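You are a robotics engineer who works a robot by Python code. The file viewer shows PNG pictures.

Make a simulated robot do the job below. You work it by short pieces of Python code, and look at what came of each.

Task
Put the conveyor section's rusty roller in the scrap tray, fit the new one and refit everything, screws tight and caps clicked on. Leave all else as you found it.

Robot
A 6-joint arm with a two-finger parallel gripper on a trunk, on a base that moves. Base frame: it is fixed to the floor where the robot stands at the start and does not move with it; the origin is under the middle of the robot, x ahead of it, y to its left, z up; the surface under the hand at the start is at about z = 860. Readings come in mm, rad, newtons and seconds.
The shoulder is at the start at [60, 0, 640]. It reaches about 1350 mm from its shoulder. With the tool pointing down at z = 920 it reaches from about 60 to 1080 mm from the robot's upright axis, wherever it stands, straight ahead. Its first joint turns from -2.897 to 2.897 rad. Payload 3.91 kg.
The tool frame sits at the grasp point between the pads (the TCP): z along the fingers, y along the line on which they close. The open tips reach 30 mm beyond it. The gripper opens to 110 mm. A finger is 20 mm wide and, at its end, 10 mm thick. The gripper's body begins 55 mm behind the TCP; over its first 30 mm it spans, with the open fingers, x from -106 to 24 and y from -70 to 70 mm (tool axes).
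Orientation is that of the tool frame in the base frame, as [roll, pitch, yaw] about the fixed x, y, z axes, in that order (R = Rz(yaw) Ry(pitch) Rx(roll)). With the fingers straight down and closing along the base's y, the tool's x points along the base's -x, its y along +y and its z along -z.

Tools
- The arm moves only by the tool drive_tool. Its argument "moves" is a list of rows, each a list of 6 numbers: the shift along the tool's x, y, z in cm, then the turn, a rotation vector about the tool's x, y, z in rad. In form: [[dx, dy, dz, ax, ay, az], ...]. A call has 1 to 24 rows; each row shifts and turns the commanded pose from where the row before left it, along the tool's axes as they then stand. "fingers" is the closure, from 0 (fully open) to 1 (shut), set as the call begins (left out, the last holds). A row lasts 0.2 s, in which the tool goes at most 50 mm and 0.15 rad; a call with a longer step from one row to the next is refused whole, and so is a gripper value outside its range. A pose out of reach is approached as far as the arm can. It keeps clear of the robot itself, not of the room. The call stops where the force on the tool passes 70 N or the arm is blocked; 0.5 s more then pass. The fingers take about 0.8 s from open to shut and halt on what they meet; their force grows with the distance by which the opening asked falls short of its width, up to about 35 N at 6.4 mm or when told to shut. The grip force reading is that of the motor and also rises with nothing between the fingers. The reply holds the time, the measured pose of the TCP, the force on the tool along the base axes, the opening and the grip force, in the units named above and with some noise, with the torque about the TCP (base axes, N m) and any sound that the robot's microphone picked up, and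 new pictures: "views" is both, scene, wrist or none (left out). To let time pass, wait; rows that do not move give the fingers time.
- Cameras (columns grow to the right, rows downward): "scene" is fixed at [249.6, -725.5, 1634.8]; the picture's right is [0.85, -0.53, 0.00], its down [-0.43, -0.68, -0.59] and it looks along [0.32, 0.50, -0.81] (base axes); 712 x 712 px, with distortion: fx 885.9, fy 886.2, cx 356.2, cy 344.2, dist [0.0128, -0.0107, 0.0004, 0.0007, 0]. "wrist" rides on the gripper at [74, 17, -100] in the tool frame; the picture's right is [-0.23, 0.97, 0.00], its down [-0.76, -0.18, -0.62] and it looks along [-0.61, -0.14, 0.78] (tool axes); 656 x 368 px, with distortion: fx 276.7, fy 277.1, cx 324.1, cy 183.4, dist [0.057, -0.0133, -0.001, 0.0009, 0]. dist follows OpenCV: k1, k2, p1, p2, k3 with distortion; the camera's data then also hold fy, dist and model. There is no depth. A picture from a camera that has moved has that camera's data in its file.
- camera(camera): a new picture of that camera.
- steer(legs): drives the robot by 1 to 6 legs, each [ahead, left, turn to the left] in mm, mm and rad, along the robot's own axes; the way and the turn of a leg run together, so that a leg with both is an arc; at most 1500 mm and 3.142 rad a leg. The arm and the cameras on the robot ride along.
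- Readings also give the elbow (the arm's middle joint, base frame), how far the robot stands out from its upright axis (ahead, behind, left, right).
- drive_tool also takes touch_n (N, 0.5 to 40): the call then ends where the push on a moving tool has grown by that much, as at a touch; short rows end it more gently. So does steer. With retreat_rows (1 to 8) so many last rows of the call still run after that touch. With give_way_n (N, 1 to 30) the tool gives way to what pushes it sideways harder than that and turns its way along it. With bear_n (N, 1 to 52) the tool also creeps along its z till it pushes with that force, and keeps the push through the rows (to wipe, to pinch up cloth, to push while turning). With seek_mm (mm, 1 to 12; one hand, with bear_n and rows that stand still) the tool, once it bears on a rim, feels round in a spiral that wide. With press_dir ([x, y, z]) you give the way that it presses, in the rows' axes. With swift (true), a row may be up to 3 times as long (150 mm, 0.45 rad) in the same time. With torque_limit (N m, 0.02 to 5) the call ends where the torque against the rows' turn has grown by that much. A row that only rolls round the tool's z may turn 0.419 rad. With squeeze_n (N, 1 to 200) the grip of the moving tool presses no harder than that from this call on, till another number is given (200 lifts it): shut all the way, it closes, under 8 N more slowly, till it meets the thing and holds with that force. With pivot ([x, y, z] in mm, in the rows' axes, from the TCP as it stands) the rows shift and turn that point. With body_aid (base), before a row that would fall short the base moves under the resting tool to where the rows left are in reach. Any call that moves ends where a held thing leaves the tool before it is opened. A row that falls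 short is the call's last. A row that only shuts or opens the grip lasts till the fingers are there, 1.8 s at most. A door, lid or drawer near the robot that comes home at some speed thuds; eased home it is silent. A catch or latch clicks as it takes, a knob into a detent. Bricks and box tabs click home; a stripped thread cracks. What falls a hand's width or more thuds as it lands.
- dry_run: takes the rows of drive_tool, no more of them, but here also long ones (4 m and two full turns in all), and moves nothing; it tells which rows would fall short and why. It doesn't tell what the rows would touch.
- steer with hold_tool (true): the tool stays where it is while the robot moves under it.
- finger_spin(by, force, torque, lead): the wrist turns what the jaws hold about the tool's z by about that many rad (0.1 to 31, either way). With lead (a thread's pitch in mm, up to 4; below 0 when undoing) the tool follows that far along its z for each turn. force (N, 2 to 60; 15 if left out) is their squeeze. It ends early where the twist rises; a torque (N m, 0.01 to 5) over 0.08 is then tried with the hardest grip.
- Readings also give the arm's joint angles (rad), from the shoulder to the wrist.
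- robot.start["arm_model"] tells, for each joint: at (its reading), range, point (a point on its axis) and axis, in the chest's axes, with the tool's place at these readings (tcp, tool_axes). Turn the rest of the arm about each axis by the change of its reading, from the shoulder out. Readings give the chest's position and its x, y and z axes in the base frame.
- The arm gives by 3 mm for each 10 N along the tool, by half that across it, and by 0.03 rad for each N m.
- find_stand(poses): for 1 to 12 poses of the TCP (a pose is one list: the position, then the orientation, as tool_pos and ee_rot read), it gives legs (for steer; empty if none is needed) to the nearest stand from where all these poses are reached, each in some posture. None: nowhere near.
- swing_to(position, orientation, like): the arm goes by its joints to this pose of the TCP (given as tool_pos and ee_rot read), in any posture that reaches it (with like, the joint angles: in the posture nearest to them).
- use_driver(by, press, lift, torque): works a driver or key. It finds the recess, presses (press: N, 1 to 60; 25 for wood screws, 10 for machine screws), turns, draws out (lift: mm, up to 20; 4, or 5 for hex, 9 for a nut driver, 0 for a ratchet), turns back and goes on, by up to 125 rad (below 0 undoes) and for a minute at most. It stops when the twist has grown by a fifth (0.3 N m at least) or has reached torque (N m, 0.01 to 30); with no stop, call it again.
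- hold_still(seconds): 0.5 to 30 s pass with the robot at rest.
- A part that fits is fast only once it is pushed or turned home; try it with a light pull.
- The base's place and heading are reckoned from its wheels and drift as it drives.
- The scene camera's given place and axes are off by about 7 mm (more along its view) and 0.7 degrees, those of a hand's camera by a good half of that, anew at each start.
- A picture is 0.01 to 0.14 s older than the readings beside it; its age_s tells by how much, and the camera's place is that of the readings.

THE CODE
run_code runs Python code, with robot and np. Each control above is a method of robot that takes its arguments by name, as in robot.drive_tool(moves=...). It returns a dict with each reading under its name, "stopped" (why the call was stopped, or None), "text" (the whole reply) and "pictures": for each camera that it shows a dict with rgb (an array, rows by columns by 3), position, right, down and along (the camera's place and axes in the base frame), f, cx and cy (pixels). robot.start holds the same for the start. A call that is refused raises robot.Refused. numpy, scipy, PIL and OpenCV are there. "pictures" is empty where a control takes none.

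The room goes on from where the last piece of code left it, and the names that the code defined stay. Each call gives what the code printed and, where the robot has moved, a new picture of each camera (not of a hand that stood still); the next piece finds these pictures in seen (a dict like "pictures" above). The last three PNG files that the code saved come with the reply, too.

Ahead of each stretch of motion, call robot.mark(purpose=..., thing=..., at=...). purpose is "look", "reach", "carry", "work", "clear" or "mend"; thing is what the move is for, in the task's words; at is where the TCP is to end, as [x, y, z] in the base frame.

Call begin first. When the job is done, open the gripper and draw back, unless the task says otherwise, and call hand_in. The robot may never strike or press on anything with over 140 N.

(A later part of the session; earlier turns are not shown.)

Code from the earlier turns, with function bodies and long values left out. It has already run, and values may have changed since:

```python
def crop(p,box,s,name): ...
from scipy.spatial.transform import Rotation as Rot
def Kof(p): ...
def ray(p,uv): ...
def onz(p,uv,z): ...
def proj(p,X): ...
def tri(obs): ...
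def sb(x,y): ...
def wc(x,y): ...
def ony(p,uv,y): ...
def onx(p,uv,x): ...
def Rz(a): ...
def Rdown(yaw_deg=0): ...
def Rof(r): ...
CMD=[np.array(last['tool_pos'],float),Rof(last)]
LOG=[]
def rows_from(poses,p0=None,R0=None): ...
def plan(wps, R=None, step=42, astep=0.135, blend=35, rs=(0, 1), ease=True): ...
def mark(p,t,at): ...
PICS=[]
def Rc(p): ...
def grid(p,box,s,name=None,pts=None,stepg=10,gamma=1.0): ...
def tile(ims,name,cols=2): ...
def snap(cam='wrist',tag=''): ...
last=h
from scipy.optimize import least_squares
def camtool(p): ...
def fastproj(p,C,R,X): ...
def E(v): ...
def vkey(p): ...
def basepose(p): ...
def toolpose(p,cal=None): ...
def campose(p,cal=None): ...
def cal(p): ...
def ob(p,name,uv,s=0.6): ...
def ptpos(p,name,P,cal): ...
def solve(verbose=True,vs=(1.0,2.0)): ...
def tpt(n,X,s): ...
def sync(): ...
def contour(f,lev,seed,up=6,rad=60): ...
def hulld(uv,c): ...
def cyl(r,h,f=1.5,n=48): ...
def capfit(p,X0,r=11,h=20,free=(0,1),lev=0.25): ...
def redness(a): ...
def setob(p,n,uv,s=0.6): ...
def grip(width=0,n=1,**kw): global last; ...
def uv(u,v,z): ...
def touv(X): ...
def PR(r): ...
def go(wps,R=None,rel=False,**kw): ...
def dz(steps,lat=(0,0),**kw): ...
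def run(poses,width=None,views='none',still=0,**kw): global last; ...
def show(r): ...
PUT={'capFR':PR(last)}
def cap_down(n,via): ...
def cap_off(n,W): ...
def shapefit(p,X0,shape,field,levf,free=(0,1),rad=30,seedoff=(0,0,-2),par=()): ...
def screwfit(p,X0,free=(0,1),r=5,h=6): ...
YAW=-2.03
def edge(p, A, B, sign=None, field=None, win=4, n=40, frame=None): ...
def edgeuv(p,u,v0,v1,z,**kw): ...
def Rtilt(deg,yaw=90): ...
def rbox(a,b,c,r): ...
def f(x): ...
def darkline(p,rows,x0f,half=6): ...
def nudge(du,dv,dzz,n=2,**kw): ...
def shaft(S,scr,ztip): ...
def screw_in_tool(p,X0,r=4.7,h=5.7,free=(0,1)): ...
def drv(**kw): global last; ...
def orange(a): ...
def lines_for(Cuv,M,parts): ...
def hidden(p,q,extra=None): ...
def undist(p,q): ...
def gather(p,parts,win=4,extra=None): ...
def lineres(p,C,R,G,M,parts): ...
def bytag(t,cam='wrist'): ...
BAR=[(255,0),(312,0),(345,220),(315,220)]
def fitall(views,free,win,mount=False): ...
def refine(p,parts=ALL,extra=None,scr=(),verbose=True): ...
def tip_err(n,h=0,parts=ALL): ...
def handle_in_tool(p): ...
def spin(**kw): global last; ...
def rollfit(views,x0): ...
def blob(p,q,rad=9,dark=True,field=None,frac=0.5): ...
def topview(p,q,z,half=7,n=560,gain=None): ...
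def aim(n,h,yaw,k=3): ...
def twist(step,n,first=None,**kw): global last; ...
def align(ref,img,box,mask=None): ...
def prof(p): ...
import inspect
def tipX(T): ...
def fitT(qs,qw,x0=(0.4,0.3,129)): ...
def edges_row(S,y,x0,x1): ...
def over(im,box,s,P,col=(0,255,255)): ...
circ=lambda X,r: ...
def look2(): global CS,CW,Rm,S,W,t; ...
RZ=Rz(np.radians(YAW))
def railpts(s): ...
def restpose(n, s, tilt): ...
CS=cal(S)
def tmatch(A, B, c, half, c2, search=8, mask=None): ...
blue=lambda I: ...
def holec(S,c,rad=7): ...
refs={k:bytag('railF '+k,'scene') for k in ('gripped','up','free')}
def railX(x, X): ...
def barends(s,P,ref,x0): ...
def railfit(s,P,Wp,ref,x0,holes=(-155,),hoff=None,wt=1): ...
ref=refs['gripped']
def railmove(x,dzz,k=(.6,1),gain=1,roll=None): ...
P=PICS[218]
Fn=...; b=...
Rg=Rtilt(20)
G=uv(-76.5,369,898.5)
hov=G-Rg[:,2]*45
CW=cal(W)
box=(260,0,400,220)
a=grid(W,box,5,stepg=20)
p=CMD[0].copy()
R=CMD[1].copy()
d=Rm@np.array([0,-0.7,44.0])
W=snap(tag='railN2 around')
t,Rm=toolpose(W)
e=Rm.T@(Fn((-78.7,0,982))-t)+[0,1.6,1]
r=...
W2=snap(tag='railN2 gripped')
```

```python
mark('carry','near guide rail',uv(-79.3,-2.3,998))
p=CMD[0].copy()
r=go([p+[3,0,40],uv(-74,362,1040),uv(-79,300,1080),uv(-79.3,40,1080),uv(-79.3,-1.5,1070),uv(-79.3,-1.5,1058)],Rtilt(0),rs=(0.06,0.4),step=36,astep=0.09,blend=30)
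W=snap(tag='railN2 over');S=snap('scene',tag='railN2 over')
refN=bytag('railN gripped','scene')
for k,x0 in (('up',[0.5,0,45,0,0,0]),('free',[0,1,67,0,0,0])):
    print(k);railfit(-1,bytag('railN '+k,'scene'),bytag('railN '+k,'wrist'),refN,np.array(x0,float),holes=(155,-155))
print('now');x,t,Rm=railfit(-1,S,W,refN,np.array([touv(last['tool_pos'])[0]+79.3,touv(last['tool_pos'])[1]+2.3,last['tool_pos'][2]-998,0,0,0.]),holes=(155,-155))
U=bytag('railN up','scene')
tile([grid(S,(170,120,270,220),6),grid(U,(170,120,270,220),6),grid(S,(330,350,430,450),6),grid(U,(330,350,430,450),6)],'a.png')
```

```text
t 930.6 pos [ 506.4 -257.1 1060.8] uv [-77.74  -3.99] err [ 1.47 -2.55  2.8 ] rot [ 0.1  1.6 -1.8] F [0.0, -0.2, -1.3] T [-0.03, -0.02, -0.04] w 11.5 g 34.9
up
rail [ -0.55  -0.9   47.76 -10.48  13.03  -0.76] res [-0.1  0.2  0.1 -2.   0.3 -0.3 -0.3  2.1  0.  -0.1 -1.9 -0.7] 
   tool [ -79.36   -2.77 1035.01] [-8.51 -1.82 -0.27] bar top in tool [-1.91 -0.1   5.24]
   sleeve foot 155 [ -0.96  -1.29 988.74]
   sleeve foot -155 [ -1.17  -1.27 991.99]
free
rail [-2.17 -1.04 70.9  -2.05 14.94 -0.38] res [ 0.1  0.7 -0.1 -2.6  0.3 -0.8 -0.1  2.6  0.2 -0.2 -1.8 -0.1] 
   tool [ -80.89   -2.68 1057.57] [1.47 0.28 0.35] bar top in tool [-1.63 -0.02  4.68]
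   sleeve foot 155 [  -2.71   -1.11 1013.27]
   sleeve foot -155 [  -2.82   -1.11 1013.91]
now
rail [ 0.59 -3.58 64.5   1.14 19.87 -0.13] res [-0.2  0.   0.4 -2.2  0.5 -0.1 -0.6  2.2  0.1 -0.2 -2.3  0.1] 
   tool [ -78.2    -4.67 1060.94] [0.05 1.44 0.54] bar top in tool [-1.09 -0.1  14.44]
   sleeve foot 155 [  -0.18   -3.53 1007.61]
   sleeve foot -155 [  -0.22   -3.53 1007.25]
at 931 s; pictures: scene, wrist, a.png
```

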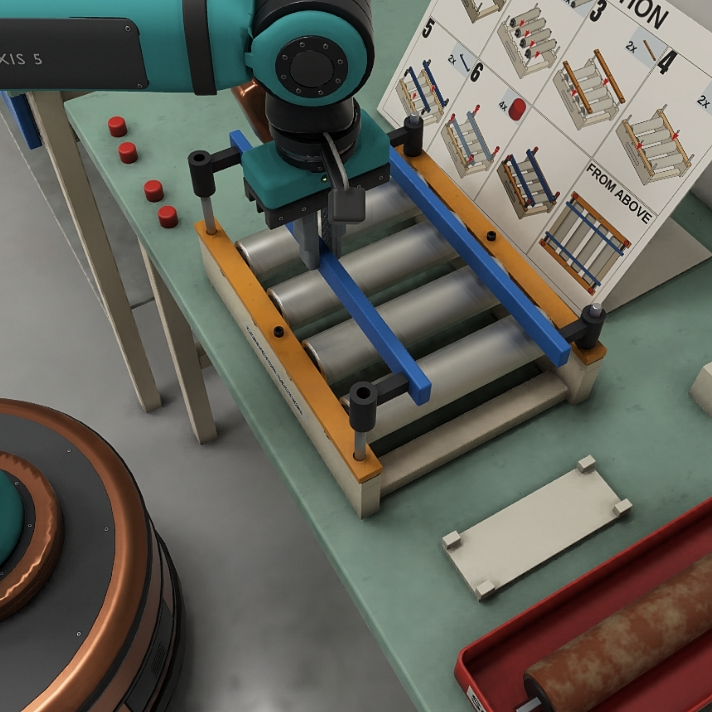

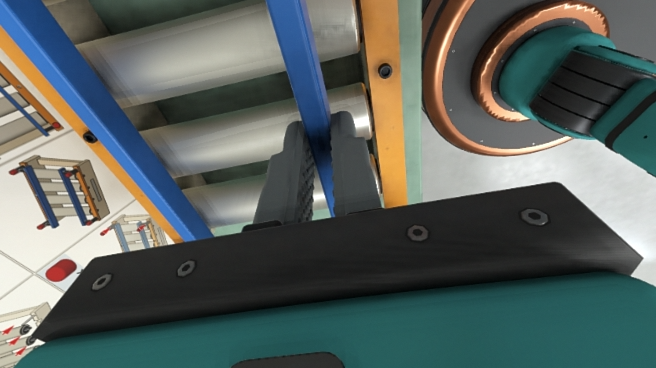

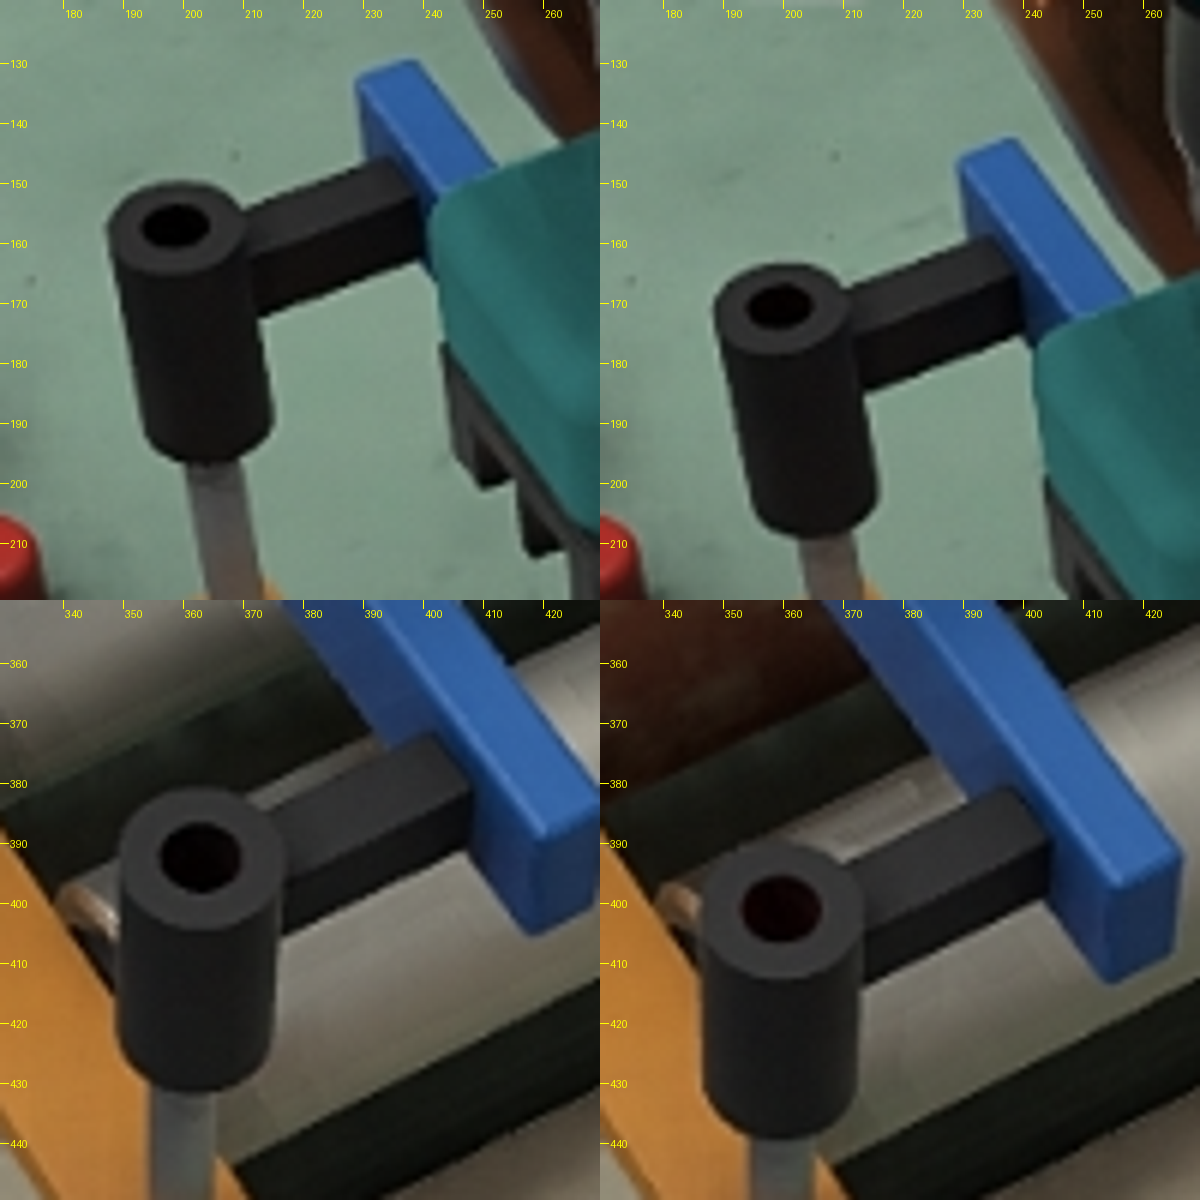

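```python
def railobs(s,P,Wp,ref,x0,holes):
    tt,RR=refine(Wp,extra=BAR,verbose=False);obs=barends(s,P,ref,x0);hs=[]
    for vv in holes:
        X=(s*125,vv,983);rad=7.5 if vv<0 else 6.3;hs.append((vv,holec(P,holec(P,proj(CS,railX(x0,X)),rad),rad)))
    return s,tt,RR,obs,hs
def railres(o,x,m):
    s,tt,RR,obs,hs=o;zs,ub=m[0],m[1 if s>0 else 2]
    e=[(proj(CS,railX(x,X))-q)/0.3 for X,q in obs]+[(proj(CS,railX(x,(s*125,vv,zs)))-q)/0.25 for vv,q in hs]
    y=lambda X:(RR.T@(railX(x,X)-tt))[1]
    e.append([y((s*ub,0,975))/0.4,(y((s*ub,100,975))-y((s*ub,-100,975)))/0.6,(y((s*ub,0,1075))-y((s*ub,0,975)))/0.5,x[3]/15])
    return np.concatenate(e)
OB=[railobs(-1,bytag('railN up','scene'),bytag('railN up','wrist'),refN,np.array([0,0,45,0,0,0.]),(155,-155)),
    railobs(-1,bytag('railN free','scene'),bytag('railN free','wrist'),refN,np.array([-2,0,68,0,0,0.]),(155,-155)),
    railobs(1,refs['up'],bytag('railF up','wrist'),ref,np.array([0,0,46,0,0,0.]),(-155,)),
    railobs(1,refs['free'],bytag('railF free','wrist'),ref,np.array([1,0,68,0,0,0.]),(-155,)),
    railobs(-1,S,W,refN,np.array([0,-2.5,63,0,0,0.]),(155,-155))]
f=lambda z:np.concatenate([railres(o,z[3+6*i:9+6*i],z[:3]) for i,o in enumerate(OB)])
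z0=np.r_[982,78.7,78.7,np.concatenate([[0,0,h,0,0,0] for h in (45,68,46,68,63)])]
so=least_squares(f,z0);z=so.x;MR=z[:3];print(MR,np.sqrt(np.mean(f(z)**2)))
for i,o in enumerate(OB):
    xx=z[3+6*i:9+6*i];s=o[0]
    print(xx,np.round(railres(o,xx,MR),1),'depth',(o[2].T@(railX(xx,(s*78.7,0,982))-o[1])))
```

```text
[983.64  77.78  79.32] 0.81305281141806
[ 0.01  0.34 45.42 -7.68 -0.96  0.45] [-0.2  1.2  0.2 -1.5  0.3 -1.1 -0.3  1.4 -0.1  0.2 -0.2 -0.5] depth [-3.18 -0.65  7.56]
[-1.6   0.31 68.53  0.98  0.49  0.85] [ 0.   1.9 -0.  -2.1  0.2 -1.8 -0.1  1.9  0.1  0.2 -0.   0.1] depth [-2.98 -0.6   7.04]
[ 1.69  0.9  45.4   3.97  5.01  1.6 ] [ 0.1  0.1 -0.8  0.2  0.6 -0.2  0.   0.6 -0.1  0.3] depth [-1.85 -0.92  9.03]
[ 1.83  1.86 68.79  7.61 -1.77 -0.22] [ 0.   0.1 -1.4 -0.5  1.2  0.4 -0.   0.8  0.2  0.5] depth [-1.56 -0.92  8.29]
[ 1.13 -2.37 62.37  4.13  3.79  1.11] [-0.2  1.1  0.4 -1.7  0.4 -1.  -0.5  1.5 -0.   0.2 -0.5  0.3] depth [-2.3  -0.65 16.57]
at 931 s; pictures: none, as the robot has not moved
```

```python
def railnow(s,h,ref_,holes,x0=(0,0)):
    global W,S
    W=snap();S=snap('scene');x0=np.array([*x0,h,0,0,0.]);o=railobs(s,S,W,ref_,x0,holes)
    x=least_squares(lambda x:railres(o,x,MR),x0).x
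    print('rail',x,'res',np.round(railres(o,x,MR),1),'tool',touv(o[1]),Rot.from_matrix(RZ.T@o[2]@Rtilt(0).T@RZ).as_rotvec()*1000)
    for vv in (155,-155): print('   sleeve foot',vv,touv(railX(x,(s*125,vv,942)))-[s*125,vv,0])
    return x
p=CMD[0].copy();R=CMD[1].copy();d=RZ@np.array([-0.7,1.8,-5.5]);dR=RZ@np.array([-1.5,-1.5,-0.7])/1000
r=run([(p+d*f,E(dR*f)@R) for f in (.5,.85,1)])
x=railnow(-1,last['tool_pos'][2]-998.5,refN,(155,-155))
```

```text
t 931.7 pos [ 504.3 -255.  1053.4] uv [-79.91  -1.97] err [ 0.01 -2.27  0.9 ] rot [ 1.6  3.  -1.1] F [-1.1, -0.3, -2.1] T [0.03, -0.03, 0.02] w 11.5 g 35.2
rail [-1.48  0.07 55.85  3.33  2.18  1.37] res [ 0.   1.2  0.1 -1.6  0.2 -1.1 -0.2  1.4  0.1  0.4 -0.2  0.2] tool [ -80.76   -2.21 1054.13] [0.32 1.02 0.3 ]
   sleeve foot 155 [ -1.78   0.14 998.47]
   sleeve foot -155 [ -1.36   0.14 997.44]
at 932 s; pictures: scene, wrist
```

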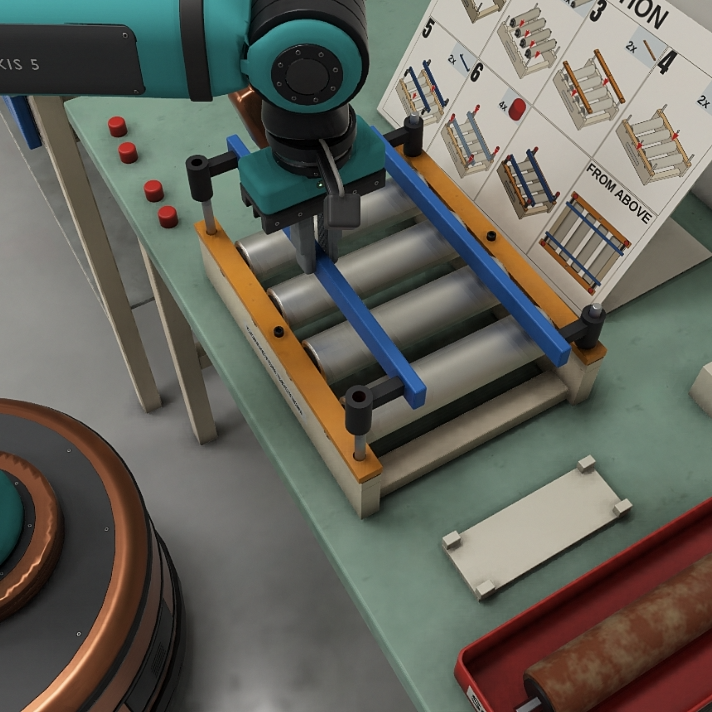

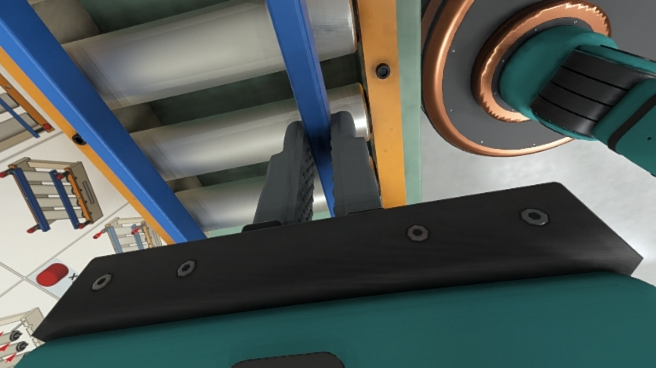

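```python
r=dz([0,-1,-1,-1,-1,-1,-2,-2,-3,-3],lat=(0.8,0.0),touch_n=5)
x=railnow(-1,last['tool_pos'][2]-998.5,refN,(155,-155))
```

```text
t 933.2 pos [ 504.2 -252.6 1050.6] uv [-80.1    0.43] err [-0.89  0.13  0.  ] rot [0.6 4.1 4.9] F [-0.1, -1.1, -0.9] T [-0.08, -0.07, 0.08] w 11.5 g 34.5
   > stopped in row 5: the force on the tool changed by as much as was asked; the commanded pose now lies on the row's line, as far along as the tool got
rail [-1.31  0.94 54.4   2.91  2.42  4.23] res [ 0.   1.3  0.2 -1.9  0.2 -1.2 -0.3  1.6  0.1  0.4 -0.3  0.2] tool [ -80.6    -1.54 1053.1 ] [-1.37  0.73  3.17]
   sleeve foot 155 [ -2.06   0.85 996.96]
   sleeve foot -155 [ -0.75   0.86 996.06]
at 933 s; pictures: scene, wrist
```

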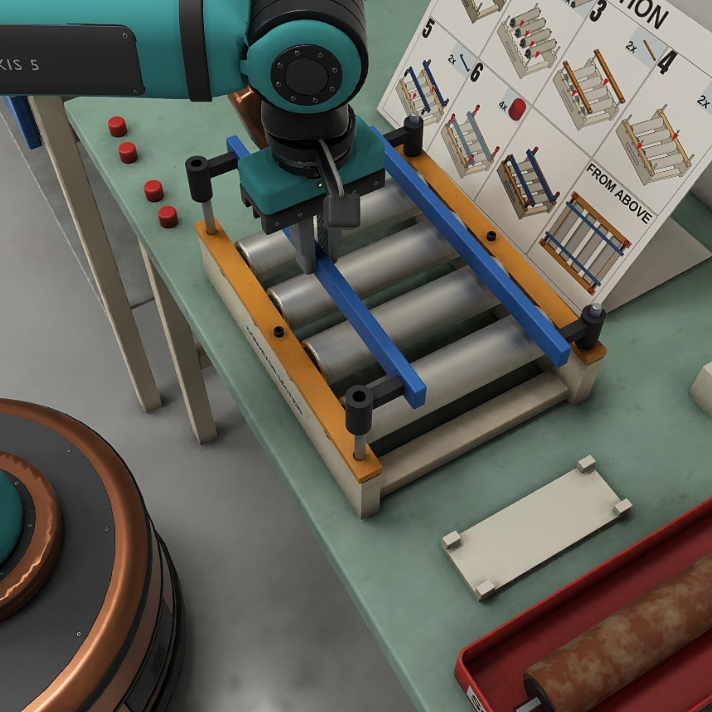

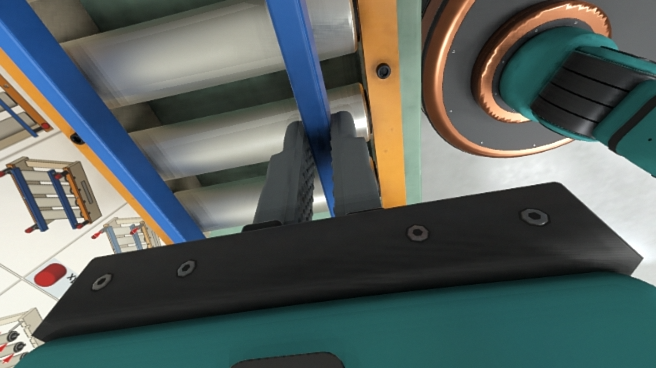

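```python
p=CMD[0].copy();R=CMD[1].copy();d=RZ@np.array([1.1,-0.6,0]);R2=E(np.array([0,0,-2.5])/1000)@R
c=np.cumsum([0.3,0,-1,-1,-1,-1,-1,-2,-2,-3])
r=run([(p+d+[0,0,z],R2) for z in c],touch_n=5)
x=railnow(-1,last['tool_pos'][2]-997.5,refN,(155,-155))
```

```text
t 935.0 pos [ 505.1 -254.5 1051.2] uv [-79.13  -1.44] err [-1.07 -1.13  0.  ] rot [-1.3  5.1 -2.6] F [-0.2, -0.2, -1.6] T [-0.06, -0.01, 0.0] w 11.5 g 34.8
   > stopped in row 7: the force on the tool changed by as much as was asked; the commanded pose now lies on the row's line, as far along as the tool got
rail [ 0.65  0.1  53.44  1.94  2.97 -2.3 ] res [ 0.2  1.1  0.3 -1.4  0.2 -1.  -0.5  1.3  0.   1.  -0.3  0.1] tool [ -78.65   -2.13 1051.87] [-2.68  1.51 -5.3 ]
   sleeve foot 155 [  0.89   0.29 995.88]
   sleeve foot -155 [  0.18   0.29 995.28]
at 935 s; pictures: scene, wrist
```

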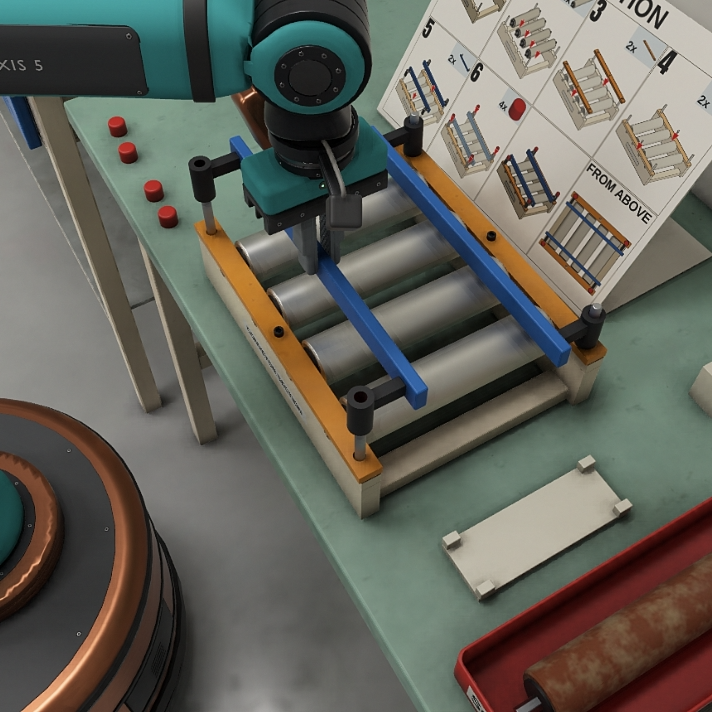

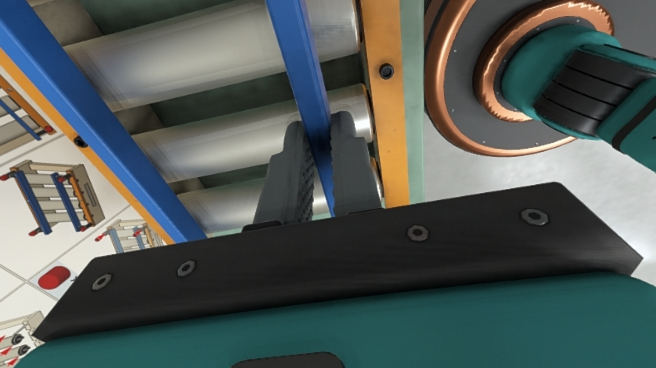

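```python
ims=[]
for box in ((184,150,224,225),(340,385,380,460)):
    for P in (S,U): ims.append(grid(P,box,9,stepg=5,gamma=0.7))
tile(ims,'a.png',4)
def lateral(P,s,vv,zs,r=10.5):
    # offset (mm, across the view) of a dark sleeve's silhouette from the post's axis, at heights zs
    o=[];a=P['rgb'].astype(float).mean(2)
    from scipy.ndimage import map_coordinates
    for z in zs:
        X=uv(s*125,vv,z);n=np.cross(X-CS['position'],[0,0,1.]);n/=np.linalg.norm(n)
        ks=np.arange(-15,15,0.1);q=np.array([proj(CS,X+k*n) for k in ks]);v=map_coordinates(a,[q[:,1],q[:,0]],order=1)
        g=np.gradient(v);L=ks<-7;Rr=ks>7
        wl=np.clip(-g[L],0,None)**3;wr=np.clip(g[Rr],0,None)**3
        l=(ks[L]*wl).sum()/wl.sum();r_=(ks[Rr]*wr).sum()/wr.sum();o.append(((l+r_)/2,r_-l))
    return np.round(np.array(o).T,2),n
for P,z0 in ((S,995.5),(U,987.4)):
    for vv in (155,-155): print(vv,*lateral(P,-1,vv,z0+np.array([2,5,8,11])))
```

```text
155 [[ 0.31  0.37  0.3   0.57]
 [21.98 21.33 21.97 21.83]] [ 0.95 -0.32  0.  ]
-155 [[-0.16 -0.15 -0.11 -0.04]
 [21.53 21.47 21.48 21.56]] [ 0.84 -0.54  0.  ]
155 [[-0.24 -0.35 -0.36 -0.4 ]
 [21.37 22.09 21.33 22.03]] [ 0.95 -0.32  0.  ]
-155 [[-0.13 -0.13 -0.13 -0.13]
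 [21.68 21.62 21.54 21.54]] [ 0.84 -0.54  0.  ]
at 935 s; pictures: a.png
```

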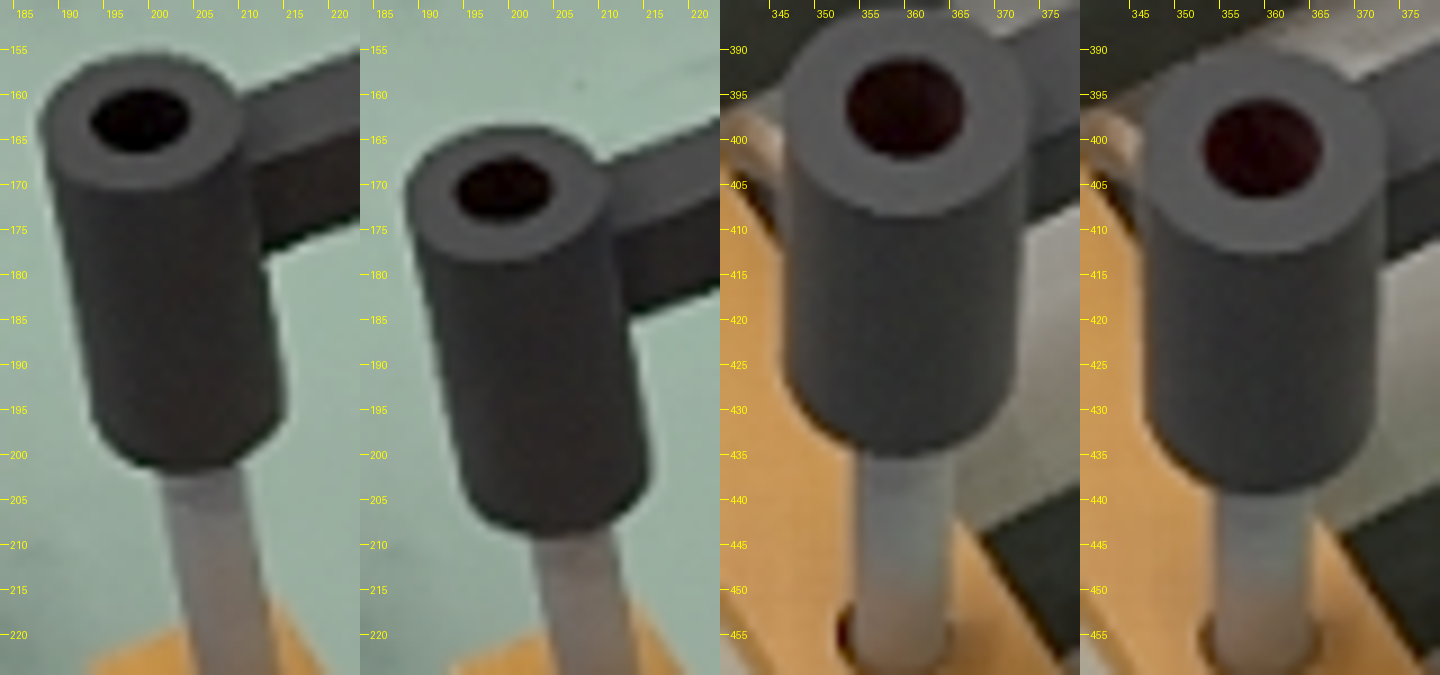

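```python
r=dz([-1,-1,-1],lat=(-0.2,0),still=2)
x=railnow(-1,last['tool_pos'][2]-997.5,refN,(155,-155))
```

```text
t 936.0 pos [ 504.7 -254.8 1048.1] uv [-79.52  -1.76] err [-1.27 -1.43 -0.1 ] rot [-4.3  5.3 -0.6] F [0.2, -1.7, -0.8] T [-0.25, 0.06, 0.1] w 11.5 g 34.7
   > mean force: [-0.37, -2.4, -1.42]
rail [ 0.48 -0.22 50.8  -1.33  3.21 -0.73] res [ 0.1  1.2  0.4 -1.5  0.3 -1.2 -0.6  1.4 -0.   1.  -0.2 -0.1] tool [ -78.83   -2.21 1048.88] [-5.7   2.08 -3.87]
   sleeve foot 155 [  0.47  -0.24 992.74]
   sleeve foot -155 [  0.24  -0.24 993.15]
at 936 s; pictures: scene, wrist
```

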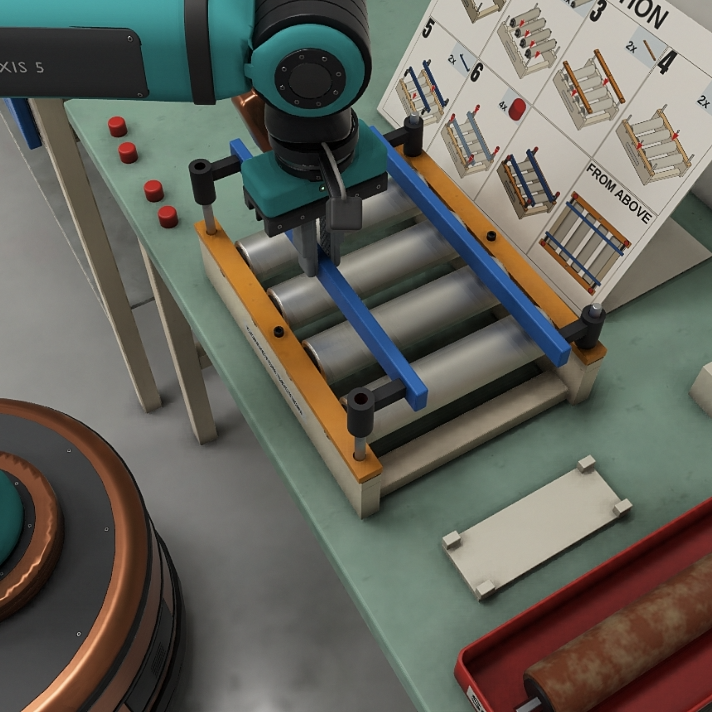

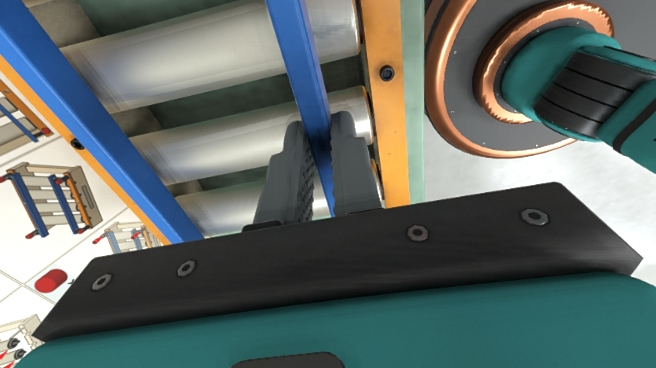

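```python
r=dz([-2,-3,-4]+[-5]*8+[-2]*4,lat=(0,-0.7),touch_n=8)
W=snap(tag='railN2 seated');S=snap('scene',tag='railN2 seated')
x=railnow(-1,last['tool_pos'][2]-997.5,refN,())
```

```text
t 939.3 pos [ 503.7 -256.1 1000.4] uv [-80.48  -3.09] err [-2.27 -2.03  0.  ] rot [-2.3  4.2 -1.6] F [0.2, -0.9, -2.2] T [0.03, 0.04, 0.09] w 11.5 g 35.1
   > stopped in row 14: the force on the tool changed by as much as was asked; the commanded pose now lies on the row's line, as far along as the tool got
rail [-0.06 -0.79  1.34 -2.95 -1.17 -2.66] res [ 0.4 -0.1 -0.2  0.   0.2  0.9 -0.  -0.2] tool [-79.32  -2.98 999.29] [-2.11 -1.23 -5.32]
   sleeve foot 155 [  0.4   -0.78 942.83]
   sleeve foot -155 [ -0.42  -0.78 943.74]
at 939 s; pictures: scene, wrist
```

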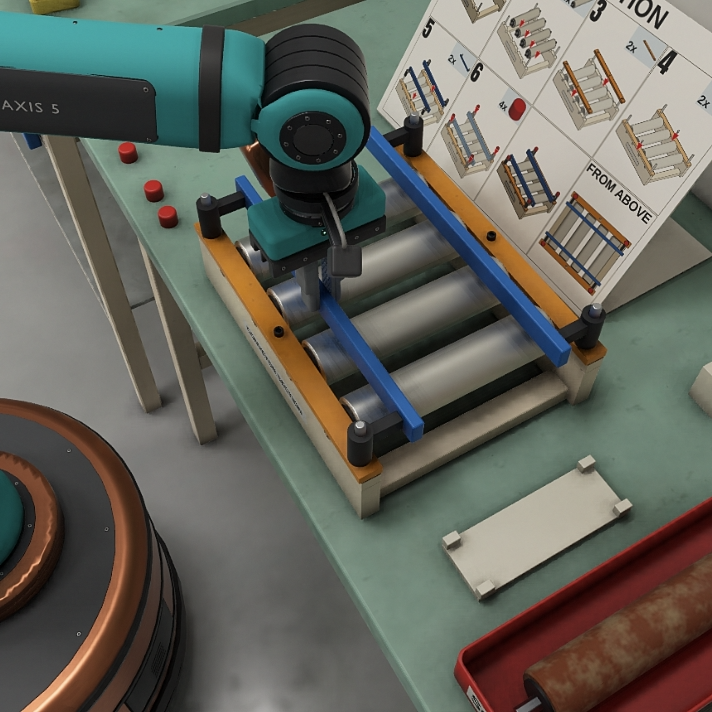

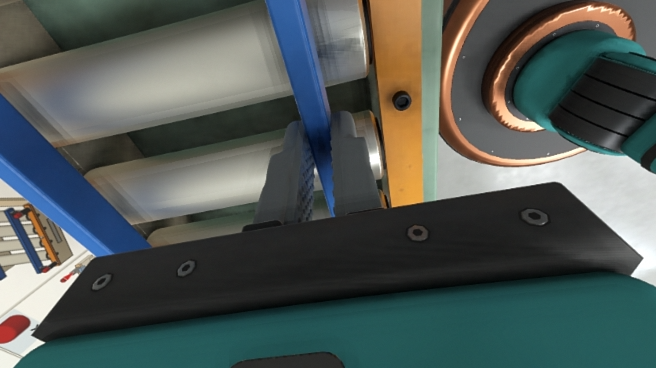

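```python
for i,r in enumerate(LOG[:32]):
    tx=r['text']
    print(i,r['clock'],r['tool_pos'],r['ft_force'],r['gripper_width'],' | '.join(l for l in tx.split('\n') if not any(l.startswith(k) for k in ('clock','tool_pos','ee_rot','ft_force','torque:','gripper_w','grip_f','joint','elbow','robot x','stands','chest')))[:150])
print([(p['id'],p['cam'],p['tag'],np.round(p['tp'],1).tolist(),p['w']) for p in PICS[:29]])
tile([grid(p,(220,30,440,240),2,stepg=20) for p in PICS[:28] if p['cam']=='wrist'][1:13],'a.png',4)
```

```text
0 3.0 [698.9, -403.7, 1173.5] [-0.1, -0.3, -0.4] 110.0 
1 6.7 [704.4, -413.3, 1048.0] [-0.2, -0.4, 0.4] 45.7 
2 7.6 [703.9, -417.1, 1017.3] [-0.4, 1.0, -0.5] 36.2 
3 8.1 [702.9, -414.5, 1017.6] [-1.0, 7.5, 1.4] 21.0 mean force: [-0.32, 4.2, 0.64]
4 9.6 [702.8, -416.2, 1049.4] [0.4, -0.3, 0.3] 21.0 heard: pop
5 14.3 [470.0, 204.1, 910.3] [0.1, 0.5, 0.5] 21.0 
6 17.6 [468.9, 202.6, 891.7] [0.5, -0.6, 0.8] 21.0 stopped in row 13: the force on the tool changed by as much as was asked; the commanded pose now lies on the row's line, as far along as the tool got
7 18.2 [469.3, 202.1, 891.6] [-0.7, -0.4, -0.3] 38.0 mean force: [0.08, -0.08, 0.18]
8 21.7 [711.9, -106.3, 1042.7] [0.8, 0.1, -0.1] 38.0 
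9 22.6 [715.8, -103.8, 1019.6] [0.2, 0.4, 0.9] 38.0 
10 23.1 [716.3, -105.6, 1018.9] [-0.3, -3.7, -0.5] 21.1 mean force: [-0.65, -1.06, 0.24]
11 24.6 [716.7, -104.0, 1051.2] [0.6, -1.0, -0.3] 20.9 heard: pop
12 27.8 [462.9, 151.9, 899.4] [1.1, -0.1, -0.2] 20.9 
13 29.5 [461.8, 149.1, 893.0] [0.3, 0.0, 0.4] 20.9 stopped in row 6: the force on the tool changed by as much as was asked; the commanded pose now lies on the row's line, as far along as the tool got
14 30.1 [461.9, 150.4, 893.4] [-0.6, -0.4, -0.3] 37.9 mean force: [0.24, 0.27, 0.25]
15 34.5 [456.0, -410.3, 1045.0] [-0.1, 0.3, 0.1] 37.9 
16 35.4 [453.4, -404.9, 1017.3] [0.4, 0.5, 0.5] 37.9 
17 35.9 [453.2, -406.1, 1016.9] [1.1, -4.0, -0.6] 21.0 mean force: [0.27, -2.09, 0.16]
18 37.4 [452.4, -401.7, 1049.5] [0.0, 0.3, -0.5] 20.9 heard: pop
19 41.5 [459.2, 71.6, 898.5] [0.4, -0.1, -0.3] 20.9 
20 43.4 [459.9, 69.9, 891.6] [0.7, -0.5, 1.2] 20.9 stopped in row 7: the force on the tool changed by as much as was asked; the commanded pose now lies on the row's line, as far along as the tool got
21 44.0 [459.0, 69.2, 891.0] [0.0, 0.6, 0.0] 37.7 mean force: [-0.04, 0.01, 0.21]
22 46.3 [460.7, -98.2, 1043.9] [0.1, -0.4, 0.6] 37.7 
23 47.2 [465.4, -96.8, 1018.9] [-0.3, -0.3, -0.2] 37.7 
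24 47.7 [465.3, -97.1, 1018.8] [-0.6, -2.6, 0.2] 20.8 mean force: [-0.21, -1.48, 0.27]
25 49.4 [469.4, -96.3, 1049.8] [1.0, 0.2, -0.2] 20.8 heard: pop
26 51.3 [459.3, 20.4, 901.5] [0.9, -0.4, 0.6] 20.8 
27 53.1 [457.6, 20.9, 892.2] [-0.8, -0.7, 0.7] 20.8 stopped in row 7: the force on the tool changed by as much as was asked; the commanded pose now lies on the row's line, as far along as the tool got
28 53.7 [457.5, 21.0, 892.2] [0.0, 0.5, 0.3] 38.1 mean force: [0.24, -0.29, -0.09]
29 58.3 [507.1, -252.2, 1036.9] [0.0, -0.9, -0.5] 38.1 
30 59.4 [502.9, -255.3, 988.9] [0.1, -0.3, -0.1] 29.8 
31 59.9 [504.3, -255.9, 990.1] [3.4, -1.0, 0.5] 11.6 mean force: [2.27, 0.07, 0.7]
[(0, 'wrist', 'start', [555.4, -168.8, 1140.3], 110.0), (1, 'scene', 'start', [555.4, -168.8, 1140.3], 110.0), (2, 'wrist', '', [699.1, -403.9, 1173.2], 110.0), (3, 'scene', '', [699.1, -403.9, 1173.2], 110.0), (4, 'wrist', '', [704.4, -413.3, 1048.0], 45.7), (5, 'scene', '', [704.4, -413.3, 1048.0], 45.7), (6, 'wrist', '', [702.9, -414.5, 1017.6], 21.0), (7, 'wrist', '', [702.8, -416.2, 1049.4], 21.0), (8, 'scene', '', [702.8, -416.2, 1049.4], 21.0), (9, 'wrist', '', [470.0, 204.1, 910.3], 21.0), (10, 'scene', '', [470.0, 204.1, 910.3], 21.0), (11, 'wrist', '', [468.9, 202.6, 891.7], 21.0), (12, 'wrist', '', [469.3, 202.1, 891.6], 38.0), (13, 'wrist', '', [711.9, -106.3, 1042.7], 38.0), (14, 'wrist', 'capFL gripped', [716.3, -105.6, 1018.9], 21.1), (15, 'wrist', 'capFL pulled', [716.7, -104.0, 1051.2], 20.9), (16, 'wrist', 'capFL put', [461.9, 150.4, 893.4], 37.9), (17, 'wrist', '', [456.0, -410.3, 1045.0], 37.9), (18, 'wrist', 'capNR around', [453.4, -404.9, 1017.3], 37.9), (19, 'wrist', 'capNR gripped', [453.2, -406.1, 1016.9], 21.0), (20, 'wrist', 'capNR pulled', [452.4, -401.7, 1049.5], 20.9), (21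, 'wrist', 'capNR put', [459.0, 69.2, 891.0], 37.7), (22, 'wrist', '', [460.7, -98.2, 1043.9], 37.7), (23, 'wrist', 'capNL around', [465.4, -96.8, 1018.9], 37.7), (24, 'wrist', 'capNL gripped', [465.3, -97.1, 1018.8], 20.8), (25, 'wrist', 'capNL pulled', [469.4, -96.3, 1049.8], 20.8), (26, 'wrist', 'capNL put', [457.5, 21.0, 892.2], 38.1), (27, 'wrist', '', [507.1, -252.2, 1036.9], 38.1), (28, 'scene', '', [507.1, -252.2, 1036.9], 38.1)]
at 939 s; pictures: a.png
```

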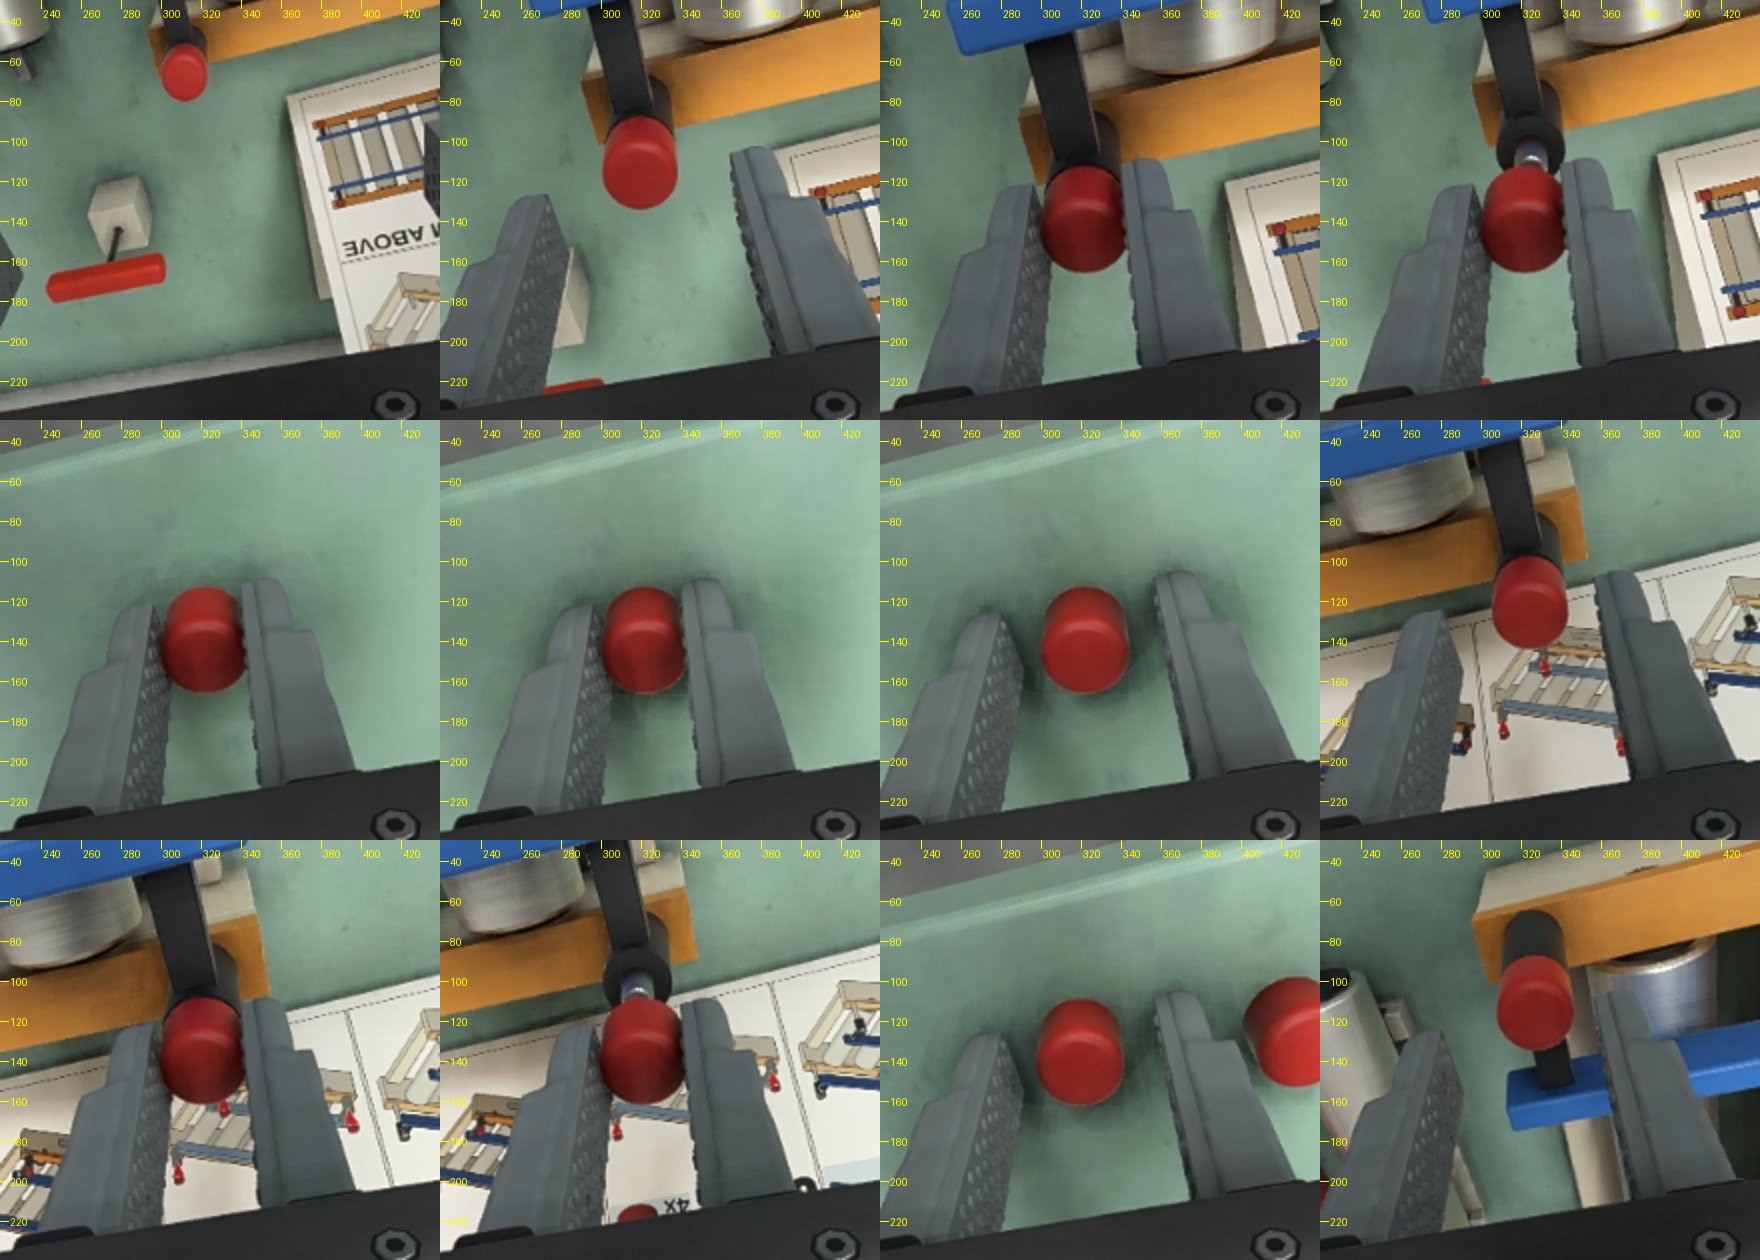

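```python
CAPX={}
for n in ('capNL','capNR','capFL','capFR'):
    b,q,sd=capfit(PICS[218],np.r_[PUT[n][0][:2],880.0],r=10.5,h=20.4,lev=0.3);CAPX[n]=b[:3];print(n,b,sd,PUT[n][0])
mark('clear','near guide rail',np.array(last['tool_pos'])+[0,0,45])
r=dz([-1.2,0],width=36)
sync()
G=np.r_[CAPX['capNL'][:2],893.5]
mark('reach','cap (near left)',G)
p=CMD[0].copy()
r=go([p+[0,0,50],(485,-110,1055),(G[0]+2,G[1]-8,1040),G+[0,0,70],G+[0,0,10]],Rdown(YAW),width=38,rs=(0.13,0.75),blend=25,astep=0.145)
W=snap(tag='capNL2 hover');b,q,sd=capfit(W,CAPX['capNL'],r=10.5,h=20.4,lev=0.3);t,Rm=toolpose(W);print(b,sd,Rm.T@(b[:3]-t))
```

```text
capNL [454.98  21.93 880.    10.5   20.4 ] 1.0760007403108496 [457.6  20.9 892.2]
capNR [458.84  70.48 880.    10.5   20.4 ] 0.9406058320801091 [459.9  69.9 891.6]
capFL [459.57 149.83 880.    10.5   20.4 ] 0.8670504403565528 [461.8 149.1 893. ]
capFR [468.04 202.87 880.    10.5   20.4 ] 0.9346523165167457 [468.9 202.6 891.7]
t 939.9 pos [ 504.8 -255.4  997. ] uv [-79.4   -2.35] err [-1.17 -1.33 -2.2 ] rot [-2.3  4.2 -1.6] F [-0.1, -0.2, -0.1] T [0.0, -0.01, -0.01] w 36.3 g 0.1
t 944.2 pos [455.1  22.7 905.6] uv [-138.92  273.81] err [0.12 0.77 2.1 ] rot [ 3.5 -3.1 -0.2] F [0.0, 0.2, -0.5] T [0.0, 0.0, 0.02] w 38.0 g 0.2
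[454.57  20.75 880.    10.5   20.4 ] 1.0216744817530146 [ 0.53 -2.06 25.59]
at 944 s; pictures: scene, wrist
```

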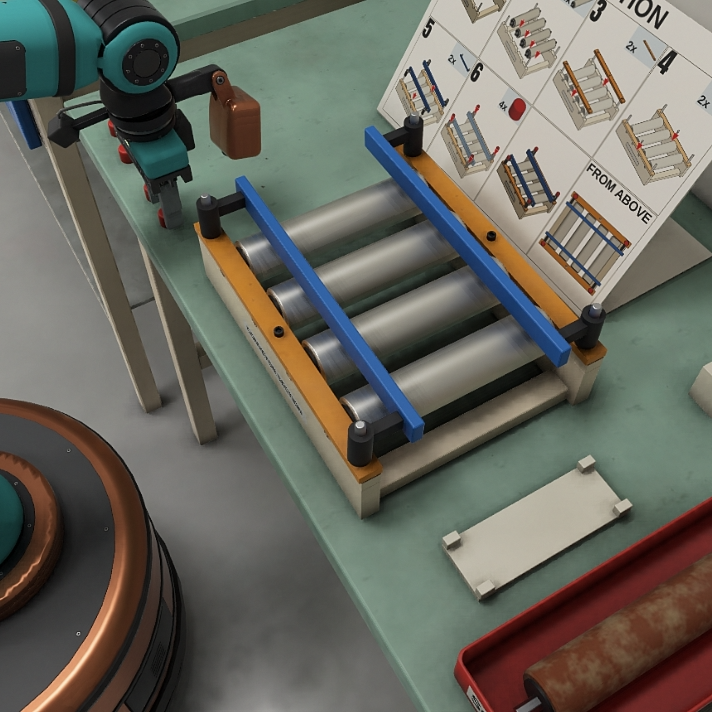

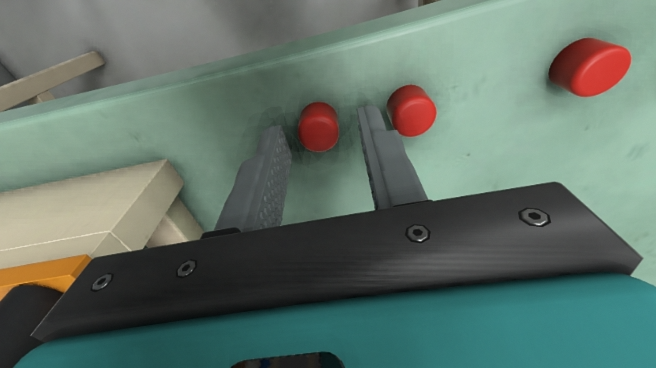

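```python
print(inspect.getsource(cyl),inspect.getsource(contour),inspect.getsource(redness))
for h in (15,16,17,18,19):
    b,q,sd=capfit(W,np.r_[455,21,859.6+h],r=10.5,h=h,free=(0,1,3),lev=0.3);print(h,b,sd,Rm.T@(b[:3]-t))
for h in (16,17,18):
    b,q,sd=capfit(PICS[218],np.r_[457,21,859.6+h],r=10.5,h=h,free=(0,1,3),lev=0.3);print('scene',h,b,sd)
```

```text
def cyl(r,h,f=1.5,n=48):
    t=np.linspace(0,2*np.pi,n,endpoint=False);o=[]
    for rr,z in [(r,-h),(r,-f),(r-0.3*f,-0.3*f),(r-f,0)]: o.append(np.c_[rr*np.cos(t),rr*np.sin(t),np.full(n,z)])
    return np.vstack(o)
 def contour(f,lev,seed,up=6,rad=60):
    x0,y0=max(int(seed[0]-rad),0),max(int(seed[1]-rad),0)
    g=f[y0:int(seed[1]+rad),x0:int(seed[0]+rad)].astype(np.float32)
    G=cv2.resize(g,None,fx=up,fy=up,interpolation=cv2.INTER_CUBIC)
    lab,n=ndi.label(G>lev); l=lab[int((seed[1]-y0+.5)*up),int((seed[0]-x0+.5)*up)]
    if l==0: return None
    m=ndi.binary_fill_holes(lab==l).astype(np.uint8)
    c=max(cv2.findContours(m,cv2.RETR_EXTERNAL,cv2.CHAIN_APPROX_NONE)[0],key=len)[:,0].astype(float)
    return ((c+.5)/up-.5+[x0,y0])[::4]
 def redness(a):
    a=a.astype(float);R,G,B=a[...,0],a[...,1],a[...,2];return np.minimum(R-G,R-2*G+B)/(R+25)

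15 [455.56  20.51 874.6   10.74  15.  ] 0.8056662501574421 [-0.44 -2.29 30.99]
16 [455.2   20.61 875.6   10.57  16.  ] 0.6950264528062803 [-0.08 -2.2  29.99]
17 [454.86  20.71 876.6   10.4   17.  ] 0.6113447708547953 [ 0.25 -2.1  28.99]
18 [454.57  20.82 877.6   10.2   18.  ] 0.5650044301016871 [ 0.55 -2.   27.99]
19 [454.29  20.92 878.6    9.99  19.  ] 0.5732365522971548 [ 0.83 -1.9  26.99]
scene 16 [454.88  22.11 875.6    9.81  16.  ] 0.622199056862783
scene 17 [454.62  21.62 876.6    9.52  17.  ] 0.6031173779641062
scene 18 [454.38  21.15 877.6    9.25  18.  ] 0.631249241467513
at 944 s; pictures: none, as the robot has not moved
```

```python
def capshape(rb,rt,h,f=1.5,n=48):
    t_=np.linspace(0,2*np.pi,n,endpoint=False);o=[]
    for rr,z in [(rb,0),(rt,h-f),(rt-0.3*f,h-0.3*f),(rt-f,h)]: o.append(np.c_[rr*np.cos(t_),rr*np.sin(t_),np.full(n,z)])
    return np.vstack(o)
def capcont(p,X):
    C,R=campose(p);return contour(redness(p['rgb']),0.3,fastproj(p,C,R,np.array(X)+[0,0,14])[0])
obs=[(W,[455,21,859.6]),(W,[459,70,859.6]),(W,[460,150,859.6]),(PICS[218],[455,21,859.6]),(PICS[218],[459,70,859.6]),(PICS[218],[460,150,859.6])]
cs=[capcont(p,X) for p,X in obs]
def f(z):
    e=[]
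    for i,((p,X),c) in enumerate(zip(obs,cs)):
        C,R=campose(p);e.append(hulld(fastproj(p,C,R,np.r_[z[5+2*i:7+2*i],859.6]+capshape(*z[:3])),c)-(z[3] if p['cam']=='wrist' else z[4]))
    return np.concatenate(e)
so=least_squares(f,np.r_[10.5,9.5,18,0,0,np.concatenate([X[:2] for p,X in obs])],loss='soft_l1',f_scale=0.3,x_scale=1,diff_step=None);print(so.x,np.std(so.fun))
grid(W,(280,70,450,170),7,'a.png')
mark('reach','cap (near left)',G)
r=dz([-5,-4,-3],lat=(0,-1.2),touch_n=4)
r=grip(0)
W=snap(tag='capNL2 gripped')
```

```text
[  8.68   9.69  17.58   1.74   0.15 454.08  20.98 458.07  69.58 458.82 148.64 454.3   20.71 458.33  69.35 459.13 148.96] 0.7654012323929485
t 945.3 pos [455.3  23.3 894.1] uv [-138.74  274.42] err [0.32 2.57 2.6 ] rot [ 1.6 -1.1 -0.2] F [0.0, -0.1, -0.5] T [0.0, 0.01, 0.02] w 38.0 g 0.0
t 945.8 pos [454.8  23.  894.1] uv [-139.23  274.1 ] err [-0.18  2.27  2.6 ] rot [ 1.6 -1.1 -0.2] F [1.0, -0.3, 0.5] T [-0.02, 0.01, -0.01] w 21.0 g 34.4
   > mean force: [0.22, 0.17, -0.06]
at 946 s; pictures: scene, wrist, a.png
```

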